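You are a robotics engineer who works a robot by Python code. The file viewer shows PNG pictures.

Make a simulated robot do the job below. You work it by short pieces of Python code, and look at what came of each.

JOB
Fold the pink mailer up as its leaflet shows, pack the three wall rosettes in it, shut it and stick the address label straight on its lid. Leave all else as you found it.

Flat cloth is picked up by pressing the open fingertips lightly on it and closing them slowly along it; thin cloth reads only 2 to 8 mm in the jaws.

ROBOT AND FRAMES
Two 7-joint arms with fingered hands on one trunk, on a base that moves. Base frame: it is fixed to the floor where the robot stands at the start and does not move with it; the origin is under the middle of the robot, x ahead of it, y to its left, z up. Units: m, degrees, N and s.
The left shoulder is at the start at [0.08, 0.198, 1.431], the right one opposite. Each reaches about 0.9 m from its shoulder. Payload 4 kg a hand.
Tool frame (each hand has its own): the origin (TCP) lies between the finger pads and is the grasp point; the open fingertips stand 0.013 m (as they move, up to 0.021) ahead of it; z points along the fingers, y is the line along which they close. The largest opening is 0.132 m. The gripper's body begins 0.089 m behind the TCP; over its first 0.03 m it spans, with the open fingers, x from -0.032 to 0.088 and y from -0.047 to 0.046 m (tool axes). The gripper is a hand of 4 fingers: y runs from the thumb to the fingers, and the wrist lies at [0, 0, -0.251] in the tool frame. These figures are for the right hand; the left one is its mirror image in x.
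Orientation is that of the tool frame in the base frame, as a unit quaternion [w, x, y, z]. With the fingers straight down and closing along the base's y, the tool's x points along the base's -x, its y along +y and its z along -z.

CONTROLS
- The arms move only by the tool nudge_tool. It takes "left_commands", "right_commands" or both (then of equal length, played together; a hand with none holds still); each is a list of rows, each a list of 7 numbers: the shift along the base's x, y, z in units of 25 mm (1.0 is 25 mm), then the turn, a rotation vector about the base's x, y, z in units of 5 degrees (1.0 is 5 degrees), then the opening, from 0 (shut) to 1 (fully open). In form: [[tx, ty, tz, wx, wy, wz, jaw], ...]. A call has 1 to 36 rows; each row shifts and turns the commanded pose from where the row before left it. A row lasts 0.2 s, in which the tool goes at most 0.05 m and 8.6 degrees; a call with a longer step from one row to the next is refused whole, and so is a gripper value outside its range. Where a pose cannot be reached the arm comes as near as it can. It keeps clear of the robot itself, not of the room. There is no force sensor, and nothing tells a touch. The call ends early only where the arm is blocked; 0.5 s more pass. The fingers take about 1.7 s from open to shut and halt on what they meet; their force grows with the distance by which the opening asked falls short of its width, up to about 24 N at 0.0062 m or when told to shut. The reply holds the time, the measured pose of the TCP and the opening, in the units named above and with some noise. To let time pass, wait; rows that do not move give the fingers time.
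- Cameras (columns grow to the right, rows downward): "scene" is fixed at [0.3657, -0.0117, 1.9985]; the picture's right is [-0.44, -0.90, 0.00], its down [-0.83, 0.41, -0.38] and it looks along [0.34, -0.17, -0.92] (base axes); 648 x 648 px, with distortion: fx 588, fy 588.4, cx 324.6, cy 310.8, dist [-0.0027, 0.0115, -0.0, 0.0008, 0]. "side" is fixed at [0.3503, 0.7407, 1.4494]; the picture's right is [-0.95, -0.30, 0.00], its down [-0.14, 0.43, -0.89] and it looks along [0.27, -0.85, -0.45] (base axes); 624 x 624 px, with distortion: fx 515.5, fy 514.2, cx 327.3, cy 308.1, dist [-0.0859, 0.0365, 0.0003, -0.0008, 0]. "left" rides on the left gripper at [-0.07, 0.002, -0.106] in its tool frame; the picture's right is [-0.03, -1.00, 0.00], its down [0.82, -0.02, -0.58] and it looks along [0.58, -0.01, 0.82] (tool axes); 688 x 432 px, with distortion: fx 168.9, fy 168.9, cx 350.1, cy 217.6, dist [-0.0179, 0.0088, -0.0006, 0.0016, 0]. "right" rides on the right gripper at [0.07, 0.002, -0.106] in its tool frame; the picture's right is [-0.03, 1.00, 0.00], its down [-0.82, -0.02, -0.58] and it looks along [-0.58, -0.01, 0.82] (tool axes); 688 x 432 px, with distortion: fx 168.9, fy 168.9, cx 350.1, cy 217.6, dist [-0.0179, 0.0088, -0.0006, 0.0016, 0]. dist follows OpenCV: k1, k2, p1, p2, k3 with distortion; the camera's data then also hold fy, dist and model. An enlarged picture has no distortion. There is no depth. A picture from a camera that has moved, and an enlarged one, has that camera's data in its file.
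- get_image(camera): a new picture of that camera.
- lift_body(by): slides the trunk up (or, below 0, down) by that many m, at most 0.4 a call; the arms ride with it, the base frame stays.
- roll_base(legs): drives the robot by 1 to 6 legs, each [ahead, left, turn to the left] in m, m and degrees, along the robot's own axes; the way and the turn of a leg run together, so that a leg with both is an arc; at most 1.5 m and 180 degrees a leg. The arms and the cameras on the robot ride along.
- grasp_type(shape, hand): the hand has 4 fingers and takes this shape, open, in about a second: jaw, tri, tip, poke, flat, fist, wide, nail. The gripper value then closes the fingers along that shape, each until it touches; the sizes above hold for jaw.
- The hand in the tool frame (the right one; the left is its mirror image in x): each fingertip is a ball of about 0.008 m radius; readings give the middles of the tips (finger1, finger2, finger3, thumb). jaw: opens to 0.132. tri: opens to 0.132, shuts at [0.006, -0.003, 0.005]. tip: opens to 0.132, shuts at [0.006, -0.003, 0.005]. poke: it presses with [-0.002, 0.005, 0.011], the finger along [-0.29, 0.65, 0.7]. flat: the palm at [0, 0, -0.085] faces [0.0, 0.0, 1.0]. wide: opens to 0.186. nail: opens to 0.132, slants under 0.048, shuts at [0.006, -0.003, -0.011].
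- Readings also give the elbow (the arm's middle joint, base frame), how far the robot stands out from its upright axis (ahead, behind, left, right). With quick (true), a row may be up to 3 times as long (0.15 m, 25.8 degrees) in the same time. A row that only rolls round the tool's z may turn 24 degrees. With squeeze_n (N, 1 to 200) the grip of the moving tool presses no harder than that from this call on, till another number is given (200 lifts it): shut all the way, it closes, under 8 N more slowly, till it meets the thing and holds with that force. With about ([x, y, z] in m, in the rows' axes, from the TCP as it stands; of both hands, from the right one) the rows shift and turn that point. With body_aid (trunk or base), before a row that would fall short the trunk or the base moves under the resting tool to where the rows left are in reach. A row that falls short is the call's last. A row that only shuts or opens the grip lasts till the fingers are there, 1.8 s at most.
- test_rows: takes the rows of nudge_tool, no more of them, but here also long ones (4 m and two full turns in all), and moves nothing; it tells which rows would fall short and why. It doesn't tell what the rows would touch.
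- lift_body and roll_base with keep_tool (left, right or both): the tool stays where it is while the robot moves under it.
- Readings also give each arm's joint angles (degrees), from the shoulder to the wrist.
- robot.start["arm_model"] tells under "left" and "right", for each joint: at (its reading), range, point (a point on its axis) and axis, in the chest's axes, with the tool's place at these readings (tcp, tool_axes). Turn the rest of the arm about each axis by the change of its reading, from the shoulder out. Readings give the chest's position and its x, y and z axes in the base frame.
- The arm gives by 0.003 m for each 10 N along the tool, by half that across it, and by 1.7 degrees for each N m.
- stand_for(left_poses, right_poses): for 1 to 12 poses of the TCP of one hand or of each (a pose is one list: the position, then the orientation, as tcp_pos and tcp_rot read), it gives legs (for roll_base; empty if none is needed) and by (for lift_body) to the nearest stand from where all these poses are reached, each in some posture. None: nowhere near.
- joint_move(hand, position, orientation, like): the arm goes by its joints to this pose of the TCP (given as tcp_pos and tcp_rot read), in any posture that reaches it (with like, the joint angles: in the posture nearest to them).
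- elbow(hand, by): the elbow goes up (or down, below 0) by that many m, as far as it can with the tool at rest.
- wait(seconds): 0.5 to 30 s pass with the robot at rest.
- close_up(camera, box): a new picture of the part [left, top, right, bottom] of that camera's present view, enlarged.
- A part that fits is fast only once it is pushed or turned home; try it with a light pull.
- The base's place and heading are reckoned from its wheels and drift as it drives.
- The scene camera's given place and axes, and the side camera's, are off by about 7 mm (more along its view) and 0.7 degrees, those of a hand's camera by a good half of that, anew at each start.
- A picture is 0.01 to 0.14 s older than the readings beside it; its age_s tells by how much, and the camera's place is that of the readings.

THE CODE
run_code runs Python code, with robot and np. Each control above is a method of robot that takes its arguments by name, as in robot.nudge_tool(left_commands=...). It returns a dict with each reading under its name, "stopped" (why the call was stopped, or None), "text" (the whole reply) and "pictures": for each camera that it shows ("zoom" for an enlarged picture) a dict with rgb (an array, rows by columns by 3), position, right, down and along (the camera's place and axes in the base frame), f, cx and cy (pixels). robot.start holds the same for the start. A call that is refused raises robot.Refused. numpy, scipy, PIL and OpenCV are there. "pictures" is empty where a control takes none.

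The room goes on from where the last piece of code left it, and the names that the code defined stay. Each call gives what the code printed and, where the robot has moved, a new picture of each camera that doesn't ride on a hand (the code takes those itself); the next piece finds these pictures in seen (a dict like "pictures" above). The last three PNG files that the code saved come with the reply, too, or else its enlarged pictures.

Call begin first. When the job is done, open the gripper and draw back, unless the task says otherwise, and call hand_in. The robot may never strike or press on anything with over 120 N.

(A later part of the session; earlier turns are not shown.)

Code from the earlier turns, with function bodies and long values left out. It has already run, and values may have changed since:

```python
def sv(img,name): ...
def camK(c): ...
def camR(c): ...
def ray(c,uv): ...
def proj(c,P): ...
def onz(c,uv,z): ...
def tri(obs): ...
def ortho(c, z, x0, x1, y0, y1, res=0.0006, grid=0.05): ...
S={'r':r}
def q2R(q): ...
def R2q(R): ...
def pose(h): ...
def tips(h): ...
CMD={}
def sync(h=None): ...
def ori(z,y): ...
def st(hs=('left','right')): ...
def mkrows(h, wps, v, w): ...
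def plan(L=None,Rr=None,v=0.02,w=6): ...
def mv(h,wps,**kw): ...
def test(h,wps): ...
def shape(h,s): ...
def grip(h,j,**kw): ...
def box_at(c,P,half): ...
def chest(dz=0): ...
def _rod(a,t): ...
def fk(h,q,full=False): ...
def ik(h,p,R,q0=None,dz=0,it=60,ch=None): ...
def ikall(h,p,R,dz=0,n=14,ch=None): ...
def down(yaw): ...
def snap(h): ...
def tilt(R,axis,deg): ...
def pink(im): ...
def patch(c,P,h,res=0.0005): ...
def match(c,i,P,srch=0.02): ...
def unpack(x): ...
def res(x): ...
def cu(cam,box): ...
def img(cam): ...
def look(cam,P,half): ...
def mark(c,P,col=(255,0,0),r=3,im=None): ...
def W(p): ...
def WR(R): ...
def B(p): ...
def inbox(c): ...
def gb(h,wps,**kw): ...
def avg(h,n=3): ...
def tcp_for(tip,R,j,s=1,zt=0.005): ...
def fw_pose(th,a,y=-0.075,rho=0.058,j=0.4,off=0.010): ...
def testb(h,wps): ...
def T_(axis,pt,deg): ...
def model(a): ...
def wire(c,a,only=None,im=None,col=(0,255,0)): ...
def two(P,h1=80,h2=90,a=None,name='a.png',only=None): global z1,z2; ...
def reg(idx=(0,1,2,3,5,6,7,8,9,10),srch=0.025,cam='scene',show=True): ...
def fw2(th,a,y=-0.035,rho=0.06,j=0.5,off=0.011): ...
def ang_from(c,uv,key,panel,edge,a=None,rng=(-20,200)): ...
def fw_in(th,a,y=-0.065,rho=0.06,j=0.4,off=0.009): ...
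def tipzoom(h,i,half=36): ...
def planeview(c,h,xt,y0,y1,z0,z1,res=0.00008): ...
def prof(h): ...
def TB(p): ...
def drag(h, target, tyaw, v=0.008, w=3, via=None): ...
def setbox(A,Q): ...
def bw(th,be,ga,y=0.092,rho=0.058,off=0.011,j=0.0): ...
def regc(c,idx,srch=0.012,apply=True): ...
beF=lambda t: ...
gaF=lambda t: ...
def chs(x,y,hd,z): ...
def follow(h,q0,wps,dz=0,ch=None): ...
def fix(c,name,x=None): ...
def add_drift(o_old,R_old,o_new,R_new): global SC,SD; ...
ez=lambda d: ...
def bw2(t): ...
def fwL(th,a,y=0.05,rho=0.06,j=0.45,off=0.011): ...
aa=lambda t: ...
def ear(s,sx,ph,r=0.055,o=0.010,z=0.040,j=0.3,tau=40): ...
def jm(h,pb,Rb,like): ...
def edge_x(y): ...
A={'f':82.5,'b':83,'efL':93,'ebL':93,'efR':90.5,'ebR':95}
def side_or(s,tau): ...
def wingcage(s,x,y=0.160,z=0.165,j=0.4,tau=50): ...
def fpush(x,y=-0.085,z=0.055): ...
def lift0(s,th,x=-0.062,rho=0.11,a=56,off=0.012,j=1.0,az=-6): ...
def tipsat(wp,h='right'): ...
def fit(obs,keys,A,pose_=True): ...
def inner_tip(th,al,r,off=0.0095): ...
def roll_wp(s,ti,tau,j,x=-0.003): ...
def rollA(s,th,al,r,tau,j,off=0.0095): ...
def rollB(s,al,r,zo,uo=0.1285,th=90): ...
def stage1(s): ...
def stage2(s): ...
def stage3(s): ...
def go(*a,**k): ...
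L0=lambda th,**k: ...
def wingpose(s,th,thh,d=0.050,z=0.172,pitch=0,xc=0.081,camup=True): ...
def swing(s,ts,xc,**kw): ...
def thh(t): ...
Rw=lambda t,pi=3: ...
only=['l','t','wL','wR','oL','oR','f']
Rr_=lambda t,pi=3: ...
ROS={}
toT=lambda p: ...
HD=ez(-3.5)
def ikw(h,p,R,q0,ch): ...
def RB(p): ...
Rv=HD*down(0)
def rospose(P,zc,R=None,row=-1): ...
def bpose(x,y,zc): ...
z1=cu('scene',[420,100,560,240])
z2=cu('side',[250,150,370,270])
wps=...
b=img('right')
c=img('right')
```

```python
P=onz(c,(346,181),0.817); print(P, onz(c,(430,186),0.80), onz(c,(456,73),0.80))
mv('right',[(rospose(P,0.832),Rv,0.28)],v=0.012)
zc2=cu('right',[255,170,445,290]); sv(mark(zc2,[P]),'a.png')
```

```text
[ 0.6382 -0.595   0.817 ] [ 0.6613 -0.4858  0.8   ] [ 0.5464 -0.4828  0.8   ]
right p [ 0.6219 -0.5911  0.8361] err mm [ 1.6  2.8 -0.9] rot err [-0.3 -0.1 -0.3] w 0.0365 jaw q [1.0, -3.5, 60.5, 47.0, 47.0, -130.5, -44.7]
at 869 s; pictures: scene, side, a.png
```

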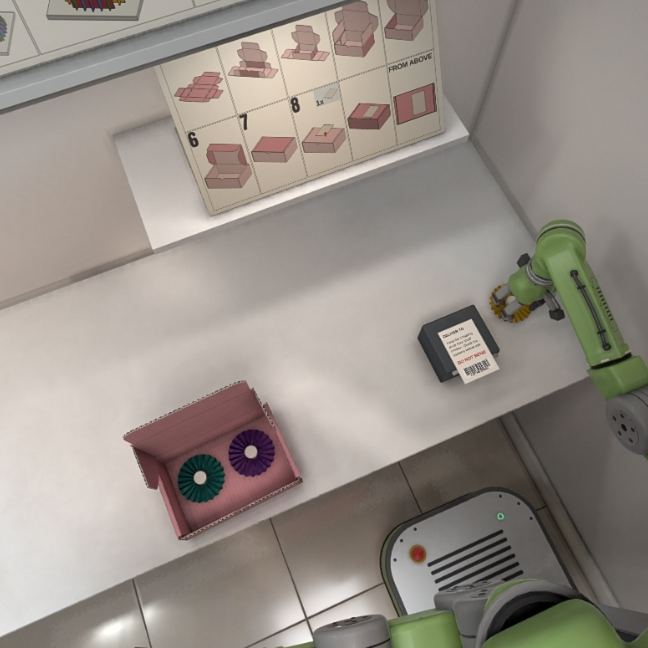

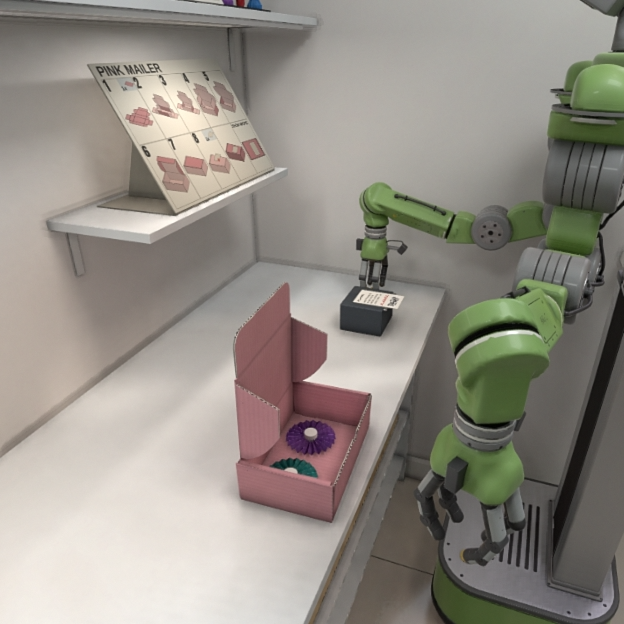

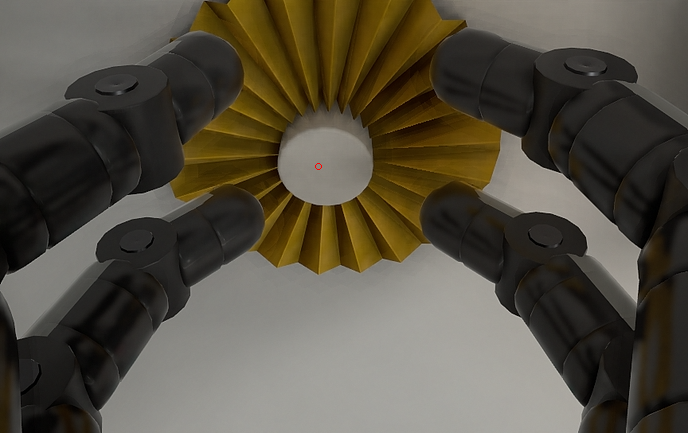

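```python
P=onz(zc2,(325,166),0.817); print(P)
P=P-np.array([0.0016,0.0028,0])
mv('right',[(rospose(P,0.826),Rv,0.27),(rospose(P,0.8175),Rv,0.27)],v=0.004)
a=cu('right',[255,170,445,290])
grip('right',0.0,squeeze_n=5); print(S['r']['right_fingertips'])
mv('right',[(rospose(P,0.836),Rv,None)],v=0.005); print(S['r']['right_fingertips'])
c=cu('right',[255,170,445,290])
sv(np.hstack([a['rgb'],c['rgb']]),'a.png')
```

```text
[ 0.6382 -0.5935  0.817 ]
right p [ 0.6208 -0.5916  0.8212] err mm [ 2.2  3.6 -1.3] rot err [-0.3 -0.1 -0.3] w 0.0362 jaw q [1.2, -3.8, 58.4, 47.7, 45.3, -127.9, -46.5]
right p [ 0.621  -0.5915  0.8217] err mm [ 2.4  3.7 -0.8] rot err [-0.3 -0.1 -0.3] w 0.0025 jaw q [1.2, -3.8, 58.5, 47.7, 45.4, -128.0, -46.5]
[[0.0177, 0.0079, 0.0052], [-0.018, 0.0167, 0.005], [-0.0179, -0.0172, 0.0048], [0.019, -0.0039, 0.0053]]
right p [ 0.6189 -0.5901  0.8412] err mm [0.3 5.1 0.2] rot err [-0.3 -0.1 -0.3] w 0.002 jaw q [1.1, -4.6, 61.9, 47.2, 47.6, -131.4, -44.2]
[[0.0177, 0.0079, 0.0052], [-0.0189, 0.0125, 0.004], [-0.0174, -0.0127, 0.0039], [0.0195, -0.0032, 0.0051]]
at 874 s; pictures: scene, side, a.png
```

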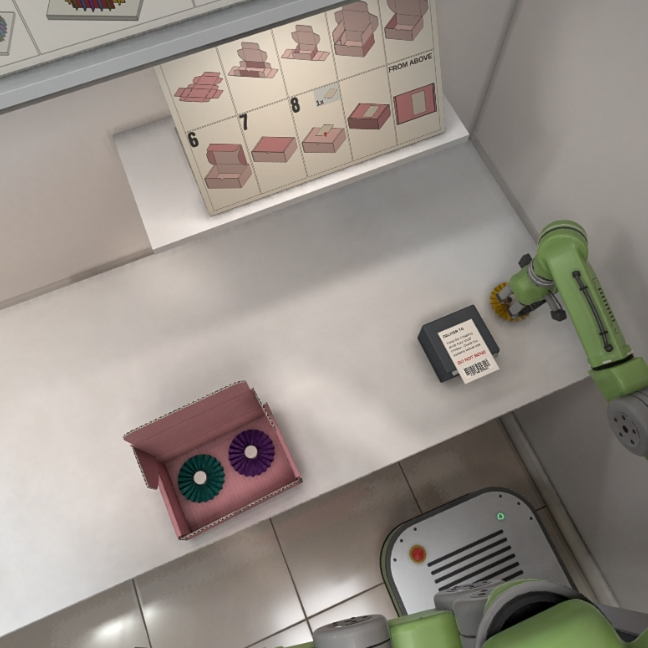

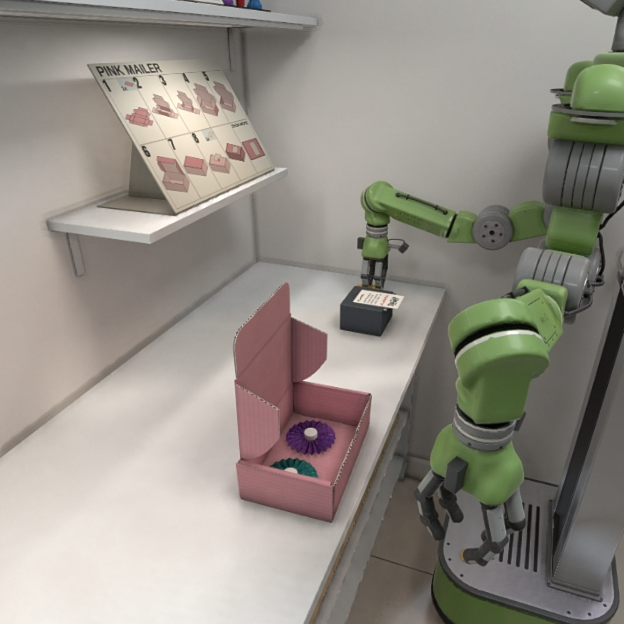

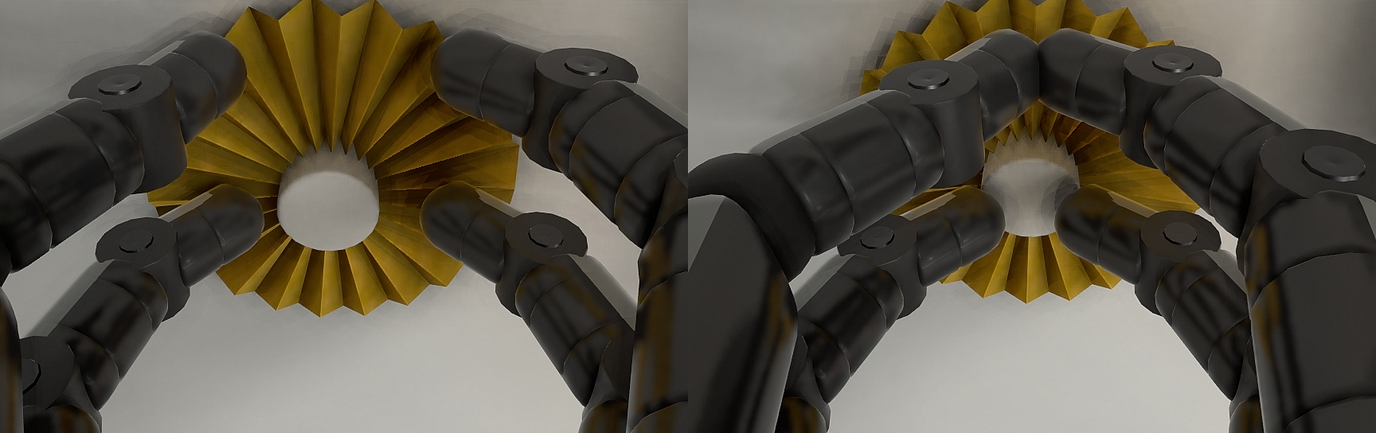

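```python
mv('right',[(np.array([0.66,-0.598,0.85]),Rv,None),(np.array([0.76,-0.598,0.85]),Rv,None)],v=0.01)
S['r']=robot.roll_base(legs=[[0.0,0.34,0]]); sync(); print(S['r']['stopped'],S['r']['robot x, y, heading'],S['r']['chest position']); st()
print(S['r']['right_fingertips'])
wps=[(np.array([0.72,-0.20,0.917]),Rv,None),bpose(-0.02,-0.23,0.914),bpose(-0.05,-0.17,0.914),bpose(-0.05,-0.05,0.914),bpose(-0.012,0.0,0.912)]
print(test('right',wps).split('\n')[0])
mv('right',wps,v=0.012); b=img('right')
sv(wire(b,A,only+['base']),'a.png')
two([0.0,0.0,0.08],100,110,A,'b.png',only=only)
```

```text
right p [ 0.7616 -0.5945  0.8502] err mm [1.6 3.5 0.2] rot err [-0.3 -0.1 -0.3] w 0.002 jaw q [0.1, 44.7, 24.3, 21.3, 35.0, -109.5, -55.7]
None [0.1287, 0.0058, -4.7] [0.135, 0.0019, 1.2831]
left p [0.354  0.6466 0.954 ] err mm [0. 0. 0.] rot err [0. 0. 0.] w 0.0265 jaw q [79.3, -0.2, 90.4, 16.5, 50.7, -135.7, -53.6]
right p [ 0.7905 -0.251   0.8495] err mm [0. 0. 0.] rot err [0. 0. 0.] w 0.002 jaw q [0.1, 44.6, 24.3, 21.4, 35.0, -109.4, -55.8]
[[0.0177, 0.0079, 0.0052], [-0.0189, 0.0125, 0.004], [-0.0174, -0.0127, 0.0039], [0.0195, -0.0032, 0.0051]]
every row is in reach
right p [0.5551 0.0967 0.9167] err mm [ 1.1  1.1 -0.3] rot err [-0.3  0.1 -0.2] w 0.002 jaw q [-44.2, -2.7, 80.1, 31.6, 54.1, -140.4, 5.0]
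at 891 s; pictures: scene, side, a.png, b.png
```

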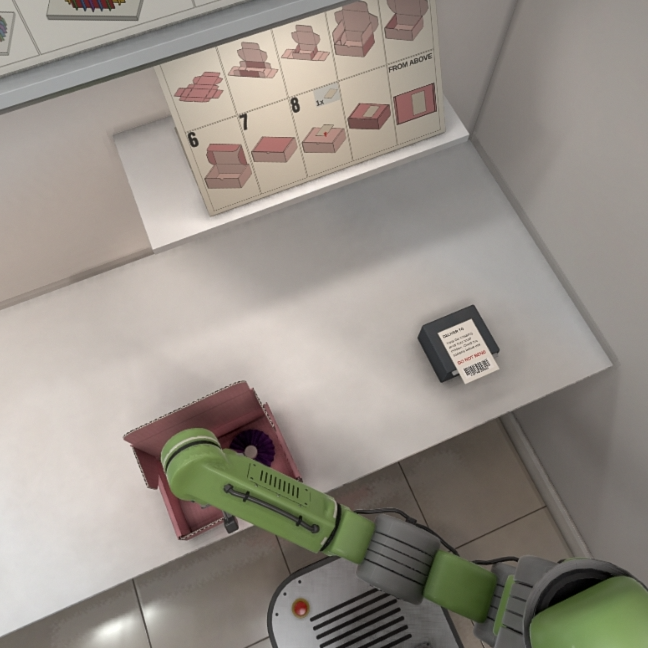

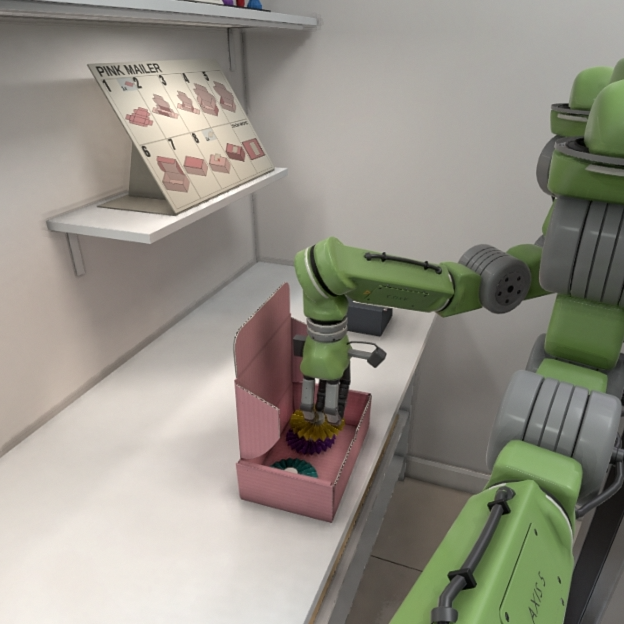

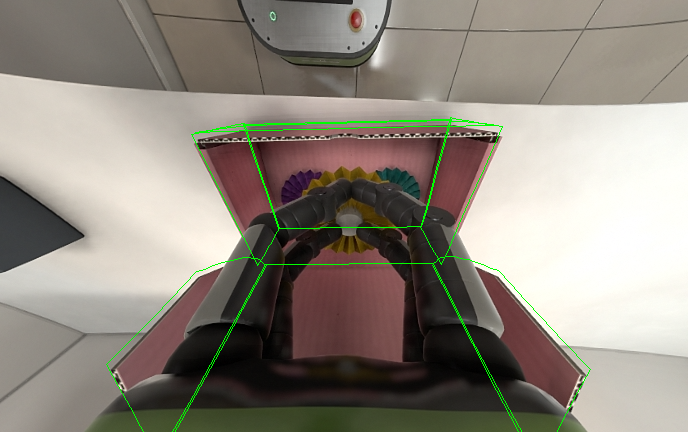

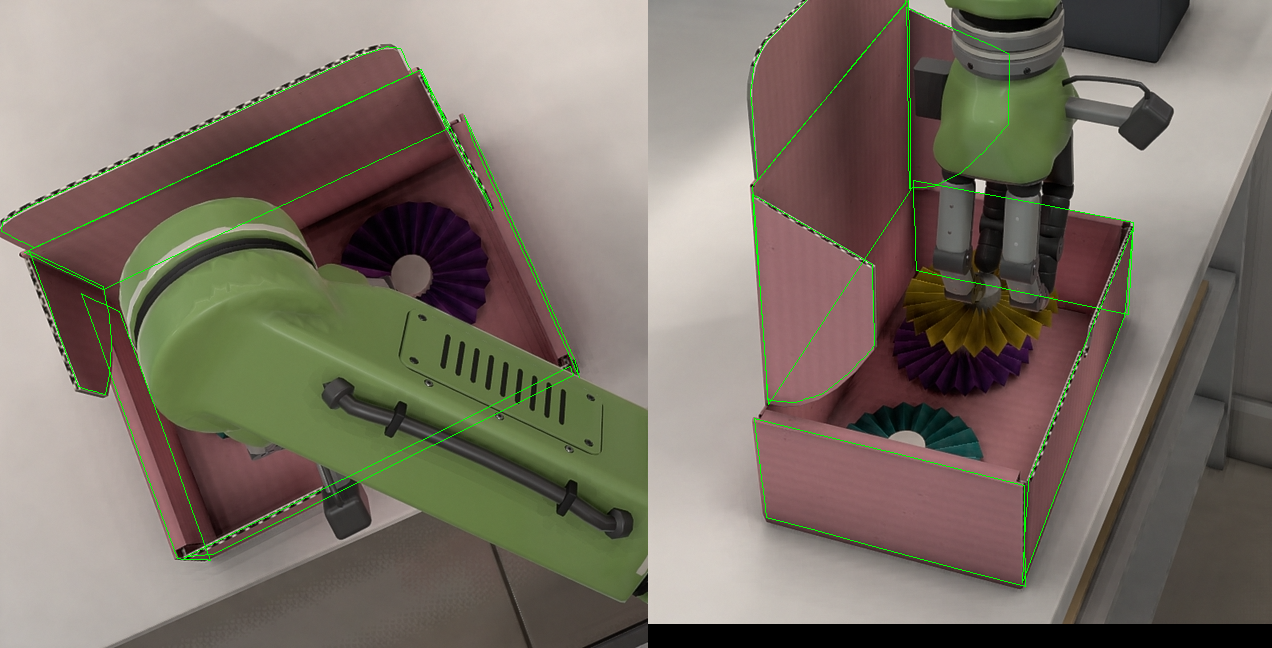

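```python
kp=B(onz(z1,(411,274),0.820)); kt=B(onz(z1,(247,357),0.820)); print(kp,kt)
ym=(kp[1]+kt[1])/2; xm=(kp[0]+kt[0])/2-np.sqrt(0.0635**2-((kt[1]-kp[1])/2)**2); print(xm,ym)
xm=max(xm,-0.016)+0.002
mv('right',[bpose(xm,ym,0.845)],v=0.012)
a=img('right')
mv('right',[bpose(xm,ym,0.8335)],v=0.004); print(S['r']['right_fingertips'])
b=img('right'); sv(np.vstack([a['rgb'],b['rgb']]),'a.png')
two([0.0,0.0,0.04],70,80,None,'b.png',only=only)
```

```text
[ 0.0183 -0.0514  0.02  ] [0.0159 0.0549 0.02  ]
-0.01755858909871576 0.0017352628448025417
right p [0.5522 0.099  0.8505] err mm [0.2 1.6 0.5] rot err [-0.2  0.1 -0.2] w 0.002 jaw q [-44.6, -3.7, 69.7, 36.6, 46.1, -128.7, -2.7]
right p [0.5508 0.0987 0.8394] err mm [-1.2  1.3  0.9] rot err [-0.2  0.  -0.2] w 0.002 jaw q [-44.5, -3.8, 68.1, 37.1, 44.9, -126.8, -4.0]
[[0.0177, 0.0079, 0.0052], [-0.0189, 0.0125, 0.004], [-0.0174, -0.0127, 0.0039], [0.0195, -0.0032, 0.0051]]
at 894 s; pictures: scene, side, a.png, b.png
```

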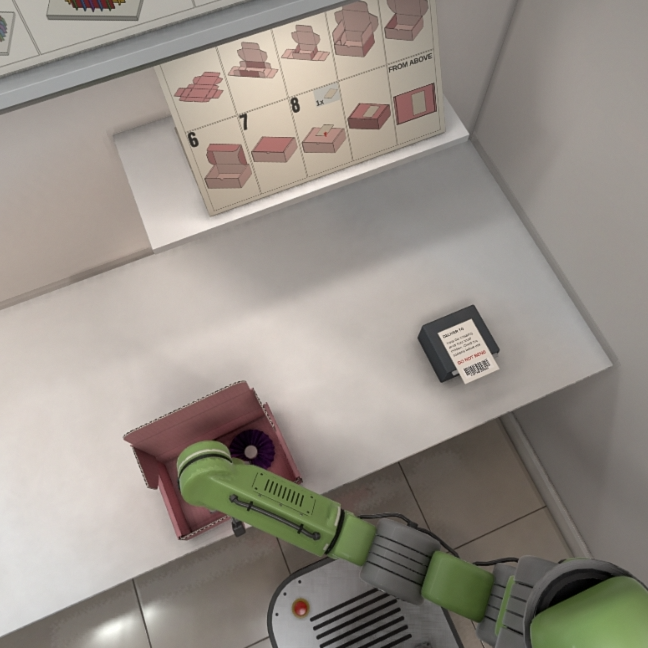

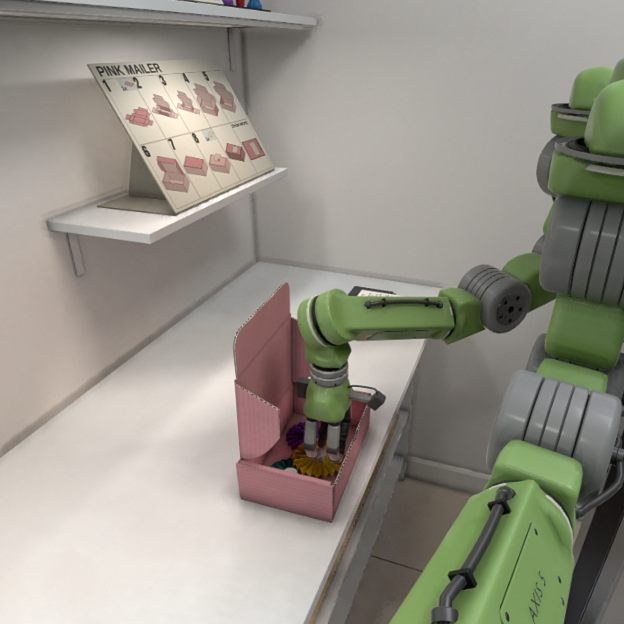

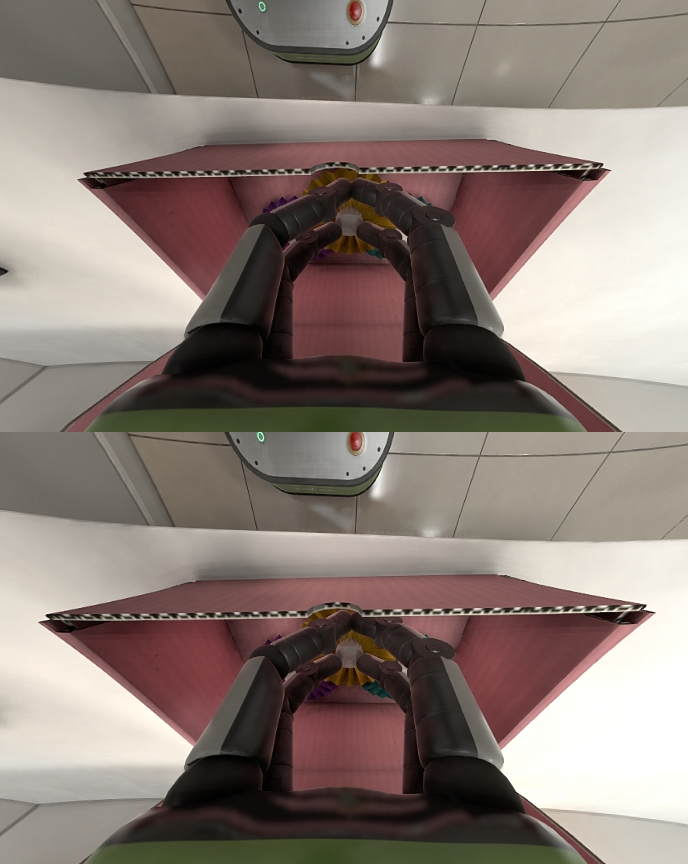

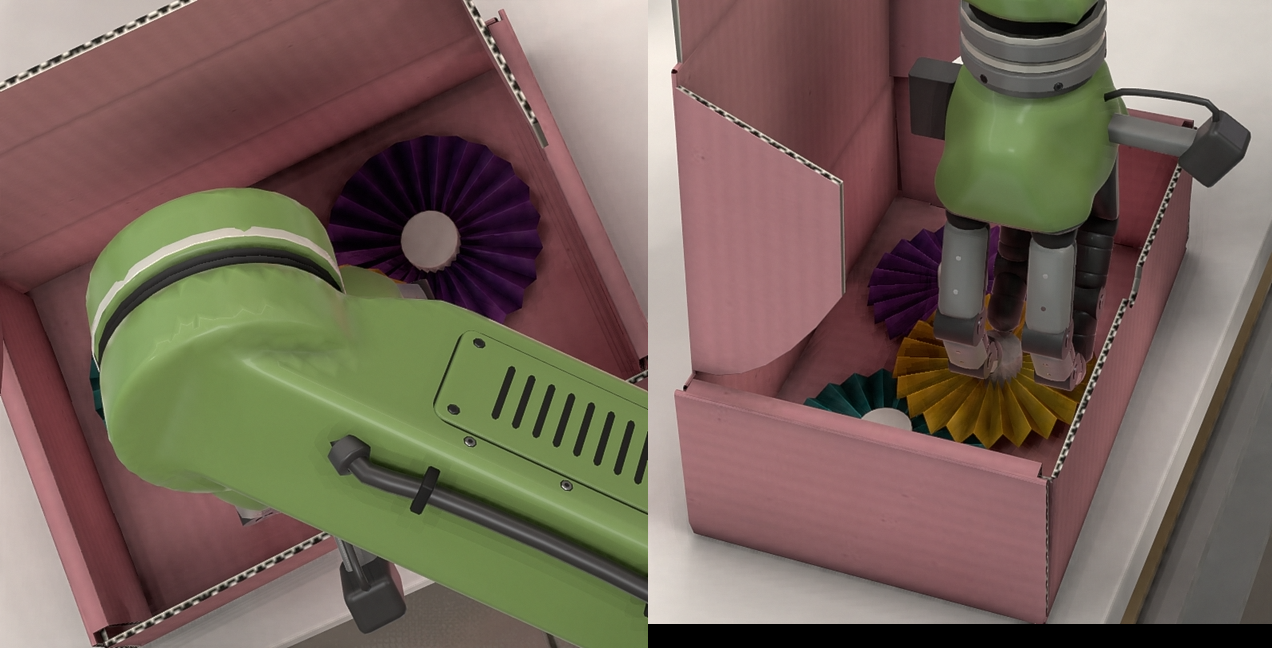

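```python
mv('right',[bpose(xm+0.001,ym-0.001,0.8318)],v=0.003)
grip('right',0.2,squeeze_n=200)
mv('right',[bpose(xm,ym,0.87),bpose(xm,ym,0.914)],v=0.012)
b=img('right'); sv(wire(b,A,only+['base']),'a.png')
mv('right',[bpose(-0.05,-0.06,0.914),bpose(-0.05,-0.17,0.914),bpose(-0.0,-0.26,0.914)],v=0.025)
two([0.0,-0.0,0.08],100,110,None,'b.png',only=only)
```

```text
right p [0.5537 0.0978 0.8391] err mm [0.7 1.4 2.3] rot err [-0.3  0.1 -0.2] w 0.002 jaw q [-44.3, -3.4, 67.6, 37.0, 44.7, -126.5, -4.4]
right p [0.5538 0.0979 0.8394] err mm [0.8 1.5 2.6] rot err [-0.2  0.  -0.2] w 0.0278 jaw q [-44.3, -3.4, 67.6, 37.0, 44.7, -126.5, -4.4]
right p [0.5525 0.0997 0.9184] err mm [ 0.5  2.3 -0.6] rot err [-0.2  0.  -0.3] w 0.0278 jaw q [-44.6, -3.5, 81.1, 30.5, 52.6, -138.3, 3.9]
right p [ 0.5631 -0.1638  0.9204] err mm [1.6 0.8 1.4] rot err [-0.1  0.1 -0.2] w 0.0279 jaw q [-10.1, -31.8, 91.3, 55.4, 64.9, -153.6, -18.5]
at 900 s; pictures: scene, side, a.png, b.png
```

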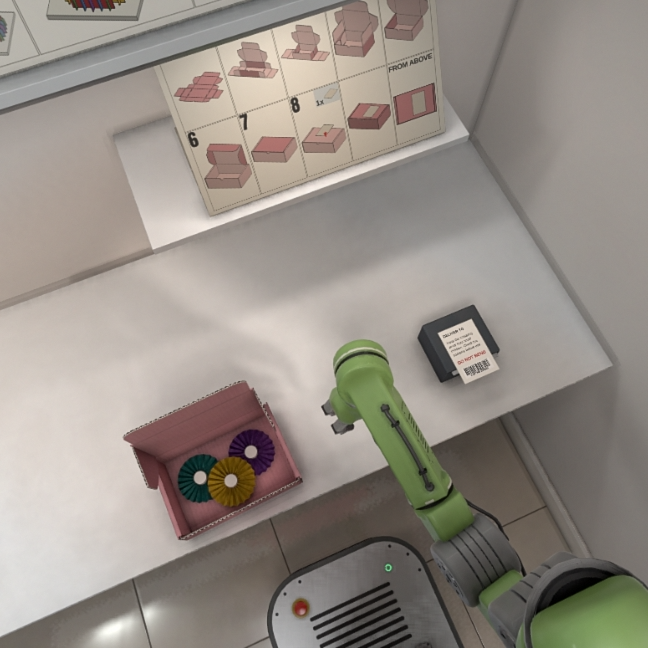

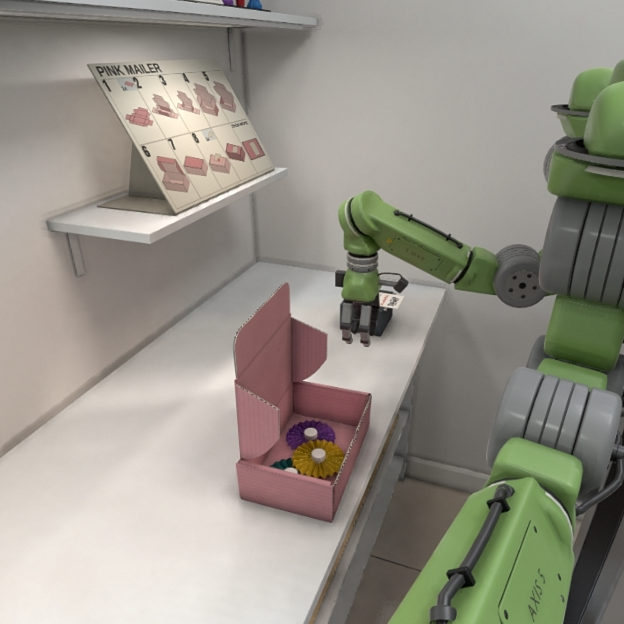

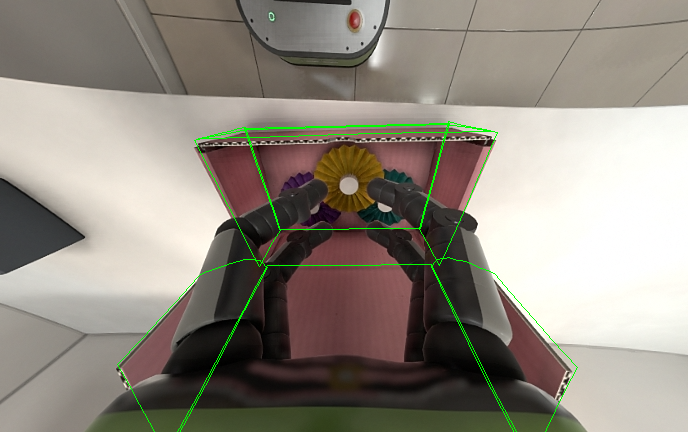

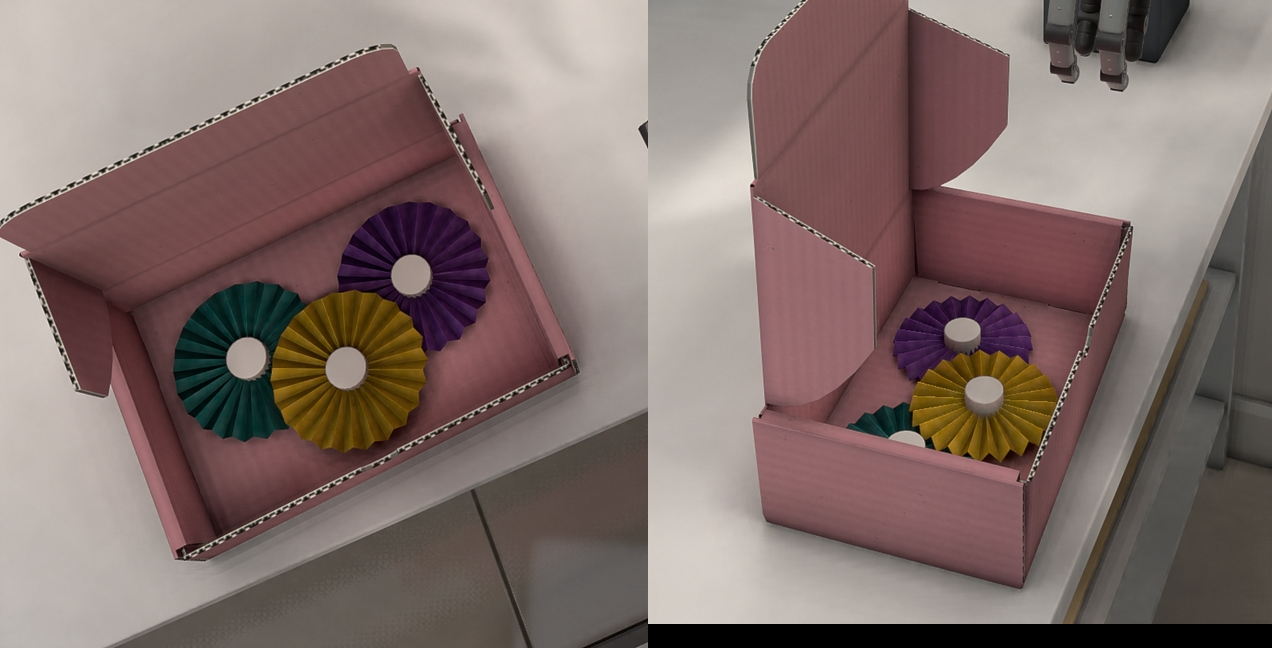

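```python
ky,r=tri([(z1,(345,368)),(z2,(983-648,390))]); ky=B(ky); print('yellow knob',ky,r,'front edge',ky[0]-0.0465)
Hx,Hz=0.0765,0.079
def dirv(a): return np.array([-np.cos(np.radians(a)),0,np.sin(np.radians(a))])
def nrm(a): return np.array([np.sin(np.radians(a)),0,np.cos(np.radians(a))])   # outer normal of a panel pointing along dirv(a)
def Kpt(al,y=0): return np.array([Hx,y,Hz])+0.148*dirv(al)
def Rxz(bh,cam=1):   # tool z = -dirv(bh); cam=1: camera to -y
    return tilt(down(90*cam),'y',-(90-bh))
def pinpose(al,th,bh,y=-0.01,d=0.054,cam=1):
    P=Kpt(al,y)+d*dirv(al-th); R=Rxz(bh,cam); return (P-R.apply([0,0,0.005]),R)
def vpose(al,th,a=0.045,b=0.045,y=-0.0,cam=1,gb_=0.0):
    K=Kpt(al,y); Aa=K-a*dirv(al)+0.009*nrm(al); Bb=K+b*dirv(al-th)+(0.009+gb_)*nrm(al-th)
    u=Aa-Bb; Ls=np.linalg.norm(u); t=np.degrees(np.arctan2(u[2],u[0])); R=Rxz(90-t,cam)
    return ((Aa+Bb)/2-R.apply([0,0,0.005]),R,(Ls/2-0.0075)/0.066)
def clamp(tau=15,y=0.103,z=0.045):
    R=ori([0,-np.cos(np.radians(tau)),-np.sin(np.radians(tau))],np.cross([0,-np.cos(np.radians(tau)),-np.sin(np.radians(tau))],[0,np.sin(np.radians(tau)),-np.cos(np.radians(tau))]))
    return (np.array([0,y,z])-R.apply([0,0,-0.010]),R)
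print(Rxz(60).apply([0,0,1]),clamp()[1].as_matrix().round(2), vpose(30,104))
c0,C0=chest(0); print(c0)
for dx,dy,dz in [(0.0,0.11,0.0),(0.0,0.11,0.04),(-0.03,0.11,0.02),(-0.03,0.16,0.02)]:
    ch=(c0+C0[:,0]*dx+C0[:,1]*dy+np.array([0,0,dz]),C0); print(dx,dy,dz)
    print(' clamp',follow('left',[14,17,56,3,121,-107,20],[clamp(15),clamp(20),clamp(15,y=0.16)],ch=ch))
    for cam in (1,-1):
        path=[pinpose(89,0,62,cam=cam),pinpose(85,30,40,cam=cam),pinpose(85,70,15,cam=cam),pinpose(88,105,5,cam=cam)]
        for q in ikall('right',W(path[0][0]),WR(path[0][1]),ch=ch):
            print('  cam',cam,follow('right',q,path,ch=ch))
            print('     v',follow('right',q,[([0.02,0,0.20],Rxz(85,cam)),vpose(45,80,cam=cam),vpose(30,104,cam=cam),([-0.04,0,0.09],Rxz(85,cam))],ch=ch))
```

```text
yellow knob [-0.0154  0.0046  0.0245] [0.0004, 0.0004] front edge -0.0619167221982042
[ 0.5    0.    -0.866] [[ 0.    1.    0.  ]
 [ 0.26  0.   -0.97]
 [-0.97  0.   -0.26]] (array([-0.0423, -0.    ,  0.1299]), Rotation.from_matrix(array([[-0.    , -0.9272,  0.3746],
                            [-1.    ,  0.    ,  0.    ],
                            [-0.    , -0.3746, -0.9272]])), np.float64(0.41358883594113827))
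[0.1339 0.0049 1.2722]
0.0 0.11 0.0
 clamp [([24, -19, 79, 8, 114, -128, 18], 0.0), ([23, -23, 83, 11, 108, -125, 19], 0.0), ([32, -11, 74, 4, 117, -139, 22], 0.3)]
  cam 1 [([-32, -3, 74, 72, 57, -162, -89], 0.1), ([-44, -6, 39, 119, 20, -136, -110], 0.0), ([-56, -18, 13, 134, -28, -87, -115], 0.0), ([-56, -20, 5, 129, -49, -69, -103], 0.0)]
     v [([-31, -10, 92, 40, 70, -162, -82], 0.2), ([-31, -17, 93, 39, 75, -162, -79], 19.1), ([-42, -29, 62, 94, 41, -141, -94], 0.0), ([-35, -23, 70, 72, 60, -151, -88], 0.0)]
  cam 1 [([-32, -13, 92, 56, 110, 143, -35], 0.1), ([-44, -34, 77, 95, 111, 116, -13], 0.1), ([-56, -41, 48, 114, 102, 80, 25], 0.1), ([-56, -38, 36, 111, 91, 66, 46], 0.0)]
     v [([-31, -11, 93, 39, 106, 161, -45], 0.0), ([-31, -17, 93, 39, 110, 162, -44], 19.1), ([-42, -34, 70, 89, 115, 136, -19], 0.0), ([-35, -25, 74, 68, 118, 147, -29], 0.0)]
  cam -1 [([-32, -13, 93, 56, 42, -142, 77], 0.0), ([-44, -33, 75, 96, 10, -117, 65], 0.1), ([-56, -41, 48, 113, -33, -80, 70], 0.1), ([-56, -39, 37, 110, -53, -66, 82], 0.0)]
     v [([-31, -10, 92, 40, 70, -162, 98], 0.1), ([-31, -17, 93, 39, 75, -162, 101], 19.1), ([-42, -29, 62, 94, 41, -141, 86], 0.0), ([-35, -23, 70, 72, 60, -151, 92], 0.0)]
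  cam -1 [([-32, -4, 76, 71, 96, 159, 129], 0.0), ([-44, -14, 50, 113, 102, 131, 153], 0.1), ([-54, -2, 0, 145, 101, 106, 170], 42.3), ([-49, -4, -2, 145, 109, 96, 170], 89.4)]
     v [([-31, -10, 92, 40, 105, 162, 133], 0.0), ([-31, -17, 93, 39, 110, 162, 136], 19.1), ([-42, -34, 70, 89, 115, 136, 161], 0.0), ([-35, -25, 74, 68, 118, 147, 151], 0.0)]
0.0 0.11 0.04
 clamp [([24, -13, 68, 7, 111, -125, 11], 0.0), ([23, -17, 73, 10, 106, -122, 12], 0.0), ([32, -5, 62, 4, 113, -135, 14], 0.0)]
  cam 1 [([-32, 0, 58, 85, 56, -160, -90], 0.0), ([-44, -5, 25, 126, 15, -128, -113], 0.0), ([-56, -18, 5, 134, -32, -81, -110], 0.0), ([-56, -18, -2, 126, -54, -65, -96], 0.0)]
     v [([-31, -10, 78, 53, 70, -162, -82], 0.2), ([-31, -18, 89, 42, 75, -161, -80], 0.1), ([-42, -27, 52, 97, 35, -133, -98], 0.1), ([-35, -20, 57, 77, 54, -144, -93], 0.0)]
  cam 1 [([-32, -18, 91, 57, 118, 132, -26], 0.0), ([-44, -41, 77, 93, 117, 106, -3], 0.0), ([-56, -46, 51, 106, 100, 74, 36], 0.1), ([-56, -41, 39, 101, 86, 63, 57], 0.0)]
     v [([-31, -14, 91, 40, 118, 147, -33], 0.0), ([-31, -19, 93, 37, 117, 155, -38], 0.1), ([-42, -39, 71, 84, 124, 122, -8], 0.0), ([-35, -28, 73, 64, 128, 134, -19], 0.0)]
  cam -1 [([-32, -19, 93, 56, 34, -131, 70], 0.0), ([-44, -42, 78, 92, 3, -105, 64], 0.0), ([-56, -48, 54, 104, -39, -73, 78], 0.1), ([-56, -43, 43, 99, -60, -63, 92], 0.0)]
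     v [([-31, -15, 92, 39, 56, -146, 84], 0.0), ([-31, -19, 93, 38, 69, -155, 95], 0.0), ([-42, -35, 66, 88, 30, -126, 78], 0.0), ([-35, -26, 69, 68, 48, -136, 81], 0.0)]
  cam -1 [([-32, -6, 68, 77, 103, 151, 138], 0.0), ([-44, -18, 46, 113, 109, 121, 163], 0.0), ([-52, -2, -4, 145, 104, 105, 170], 62.6), ([-25, -19, -8, 139, 162, 45, 170], 111.6)]
     v [([-31, -10, 79, 53, 105, 162, 134], 0.1), ([-31, -18, 88, 42, 111, 162, 136], 0.1), ([-42, -31, 59, 93, 120, 129, 167], 0.0), ([-35, -22, 61, 74, 122, 141, 155], 0.0)]
-0.03 0.11 0.02
 clamp [([23, -7, 66, 6, 112, -124, 14], 0.3), ([22, -11, 71, 9, 106, -122, 15], 0.0), ([30, 0, 60, 4, 114, -134, 17], 0.0)]
  cam 1 [([-30, 7, 57, 79, 57, -160, -92], 0.0), ([-40, 0, 28, 121, 19, -130, -115], 0.3), ([-50, -14, 7, 132, -27, -79, -118], 0.0), ([-50, -15, -1, 126, -49, -61, -105], 0.0)]
     v [([-29, -1, 77, 46, 70, -162, -84], 0.3), ([-29, -9, 89, 33, 74, -161, -82], 0.1), ([-39, -23, 57, 91, 37, -134, -101], 0.1), ([-32, -16, 62, 70, 55, -145, -95], 0.0)]
  cam 1 [([-30, -10, 91, 48, 119, 132, -27], 0.1), ([-40, -37, 82, 85, 120, 105, -6], 0.0), ([-50, -44, 56, 102, 107, 70, 30], 0.1), ([-50, -39, 43, 99, 93, 58, 52], 0.0)]
     v [([-29, -5, 90, 32, 119, 146, -35], 0.0), ([-29, -10, 93, 28, 117, 155, -40], 0.1), ([-39, -35, 77, 76, 125, 123, -12], 0.0), ([-32, -23, 77, 56, 128, 134, -22], 0.0)]
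  cam -1 [([-30, -10, 92, 48, 35, -131, 68], 0.0), ([-40, -36, 82, 85, 6, -105, 60], 0.0), ([-50, -45, 57, 102, -35, -70, 70], 0.1), ([-50, -40, 45, 98, -56, -58, 84], 0.0)]
     v [([-29, -5, 93, 28, 54, -144, 81], 0.0), ([-29, -10, 93, 28, 69, -155, 93], 0.0), ([-39, -32, 71, 81, 32, -127, 75], 0.0), ([-32, -21, 73, 59, 49, -137, 79], 0.0)]
  cam -1 [([-30, 2, 67, 71, 104, 151, 136], 0.0), ([-40, -13, 48, 108, 111, 122, 159], 0.0), ([-46, 2, -7, 145, 112, 99, 170], 50.3), ([-24, -14, -8, 139, 162, 46, 170], 94.4)]
     v [([-29, -1, 78, 46, 106, 162, 132], 0.1), ([-29, -9, 89, 34, 110, 162, 134], 0.1), ([-39, -27, 64, 86, 120, 131, 163], 0.0), ([-32, -17, 66, 66, 122, 142, 152], 0.0)]
-0.03 0.16 0.02
 clamp [([16, -13, 70, 8, 110, -116, 12], 0.0), ([15, -17, 75, 11, 104, -113, 13], 0.0), ([24, -7, 67, 4, 112, -125, 14], 0.2)]
  cam 1 [([-23, 1, 62, 81, 61, -161, -96], 0.0), ([-32, -3, 28, 127, 25, -130, -119], 0.0), ([-41, -18, 3, 140, -22, -72, -125], 0.2), ([-41, -19, -4, 133, -47, -52, -111], 0.1)]
     v [([-23, -9, 84, 47, 71, -162, -89], 0.0), ([-23, -17, 93, 37, 74, -162, -87], 4.0), ([-31, -29, 58, 97, 39, -133, -108], 0.1), ([-26, -22, 64, 74, 56, -146, -100], 0.0)]
  cam 1 [([-23, -15, 93, 55, 121, 133, -34], 0.1), ([-32, -40, 78, 95, 126, 105, -13], 0.1), ([-41, -46, 48, 114, 116, 64, 26], 0.0), ([-41, -41, 34, 111, 102, 49, 50], 0.1)]
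     v [([-23, -11, 92, 39, 115, 151, -45], 0.0), ([-23, -17, 93, 37, 110, 162, -52], 4.0), ([-31, -33, 63, 93, 123, 130, -24], 0.1), ([-26, -23, 68, 71, 122, 143, -35], 0.0)]
  cam -1 [([-23, -15, 93, 55, 40, -134, 65], 0.1), ([-32, -39, 77, 96, 12, -106, 54], 0.1), ([-41, -46, 48, 114, -29, -64, 60], 0.0), ([-41, -41, 35, 110, -53, -49, 76], 0.1)]
     v [([-23, -11, 92, 38, 61, -151, 81], 0.0), ([-23, -17, 93, 37, 74, -162, 93], 4.0), ([-31, -29, 58, 97, 39, -133, 72], 0.1), ([-26, -22, 64, 74, 56, -146, 80], 0.0)]
  cam -1 [([-23, -4, 71, 74, 107, 152, 130], 0.0), ([-32, -17, 48, 115, 117, 122, 154], 0.1), ([-34, -11, 3, 145, 127, 88, 170], 44.7), ([-19, -19, -6, 140, 162, 45, 170], 85.2)]
     v [([-23, -9, 84, 47, 106, 162, 126], 0.1), ([-23, -17, 93, 37, 110, 162, 128], 4.0), ([-31, -33, 63, 93, 123, 130, 156], 0.1), ([-26, -23, 68, 71, 122, 143, 145], 0.0)]
at 900 s; pictures: none, as the robot has not moved
```

```python
wl=[(RB([0.30,0.60,0.94]),HD*down(180+45),0.3),(RB([0.45,0.42,0.93]),HD*down(180+15),0.3),(RB([0.48,0.30,0.92]),HD*down(180),0.3)]
print(B(wl[-1][0]),test('left',wl).split('\n')[0])
wl[-1]=(RB([0.46,0.36,0.92]),HD*down(180),0.3); print(B(wl[-1][0]))
mv('left',wl,v=0.035,w=8)
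gb('right',[([0.03,-0.32,0.12],None,None)],v=0.025)
S['r']=robot.roll_base(legs=[[-0.045,0.115,0]],keep_tool='right'); sync(); print(S['r']['stopped'],S['r']['robot x, y, heading'])
S['r']=robot.lift_body(by=0.06); sync(); print(S['r']['chest position']); st()
print(B(CMD['left'][0]),B(CMD['right'][0]))
```

```text
[0.0448 0.1713 0.12  ] every row is in reach
[0.0288 0.2325 0.12  ]
left p [0.6159 0.3269 0.9174] err mm [-0.8 -0.2 -2.6] rot err [0.2 0.1 0.1] w 0.0392 jaw q [23.4, -22.2, 96.3, 34.9, 53.8, -140.1, -58.3]
right p [ 0.6099 -0.2249  0.9216] err mm [1.4 0.5 1.6] rot err [-0.1  0.2 -0.2] w 0.0279 jaw q [-1.2, -17.3, 84.5, 46.7, 62.7, -151.1, -29.6]
None [0.0965, 0.1256, -4.6]
[0.1002, 0.1247, 1.3336]
left p [0.5808 0.4483 0.9783] err mm [0. 0. 0.] rot err [0. 0. 0.] w 0.0392 jaw q [23.6, -22.4, 96.4, 34.9, 53.7, -139.8, -58.6]
right p [ 0.6108 -0.2221  0.9806] err mm [0. 0. 0.] rot err [0. 0. 0.] w 0.0279 jaw q [13.1, 1.0, 71.0, 40.8, 60.2, -148.2, -46.2]
[-0.0091  0.3531  0.1783] [ 0.0322 -0.3167  0.1806]
at 910 s; pictures: scene, side
```

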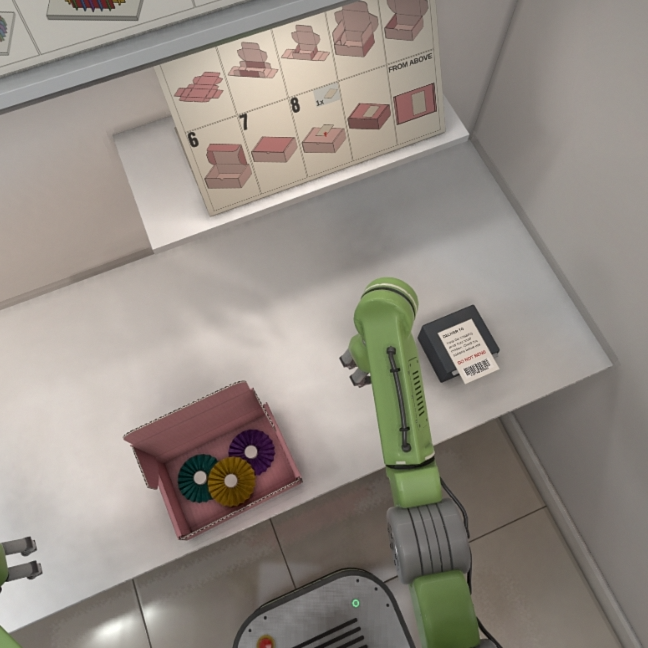

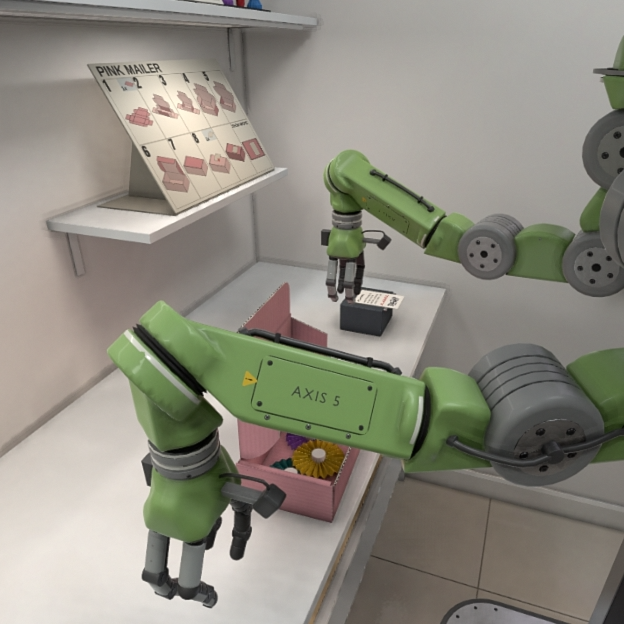

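```python
p,R=clamp(17,y=0.19,z=0.065)
wps=[([0.0,0.27,0.14],side_or(1,35),0.3),(p,R,0.3)]
print(follow('left',S['r']['left_joint angles'],wps),testb('left',wps))
gb('left',wps,v=0.02,w=7)
shape('left','wide'); print(S['r']['left_fingertips'],S['r']['left_grip_width'],CMD['left'][2])
c=img('left'); sv(wire(c,A,only+['b']),'a.png')
two([0.0,0.16,0.05],90,120,A,'b.png',only=only)
```

```text
[([31, -13, 88, 19, 86, -139, -57], 0.0), ([31, 10, 47, 5, 110, -133, 13], 0.1)] every row is in reach
left p [0.5864 0.2748 0.8619] err mm [-0.6 -0.7 -0.2] rot err [-0.   0.2  0. ] w 0.0397 jaw q [31.5, 6.2, 57.2, 1.1, 111.7, -134.7, 16.3]
[[-0.0176, 0.1022, -0.0117], [0.0181, 0.1007, -0.0121], [0.0182, -0.1018, -0.0127], [-0.0189, -0.0992, -0.0117]] 0.1612 1.0
at 915 s; pictures: scene, side, a.png, b.png
```

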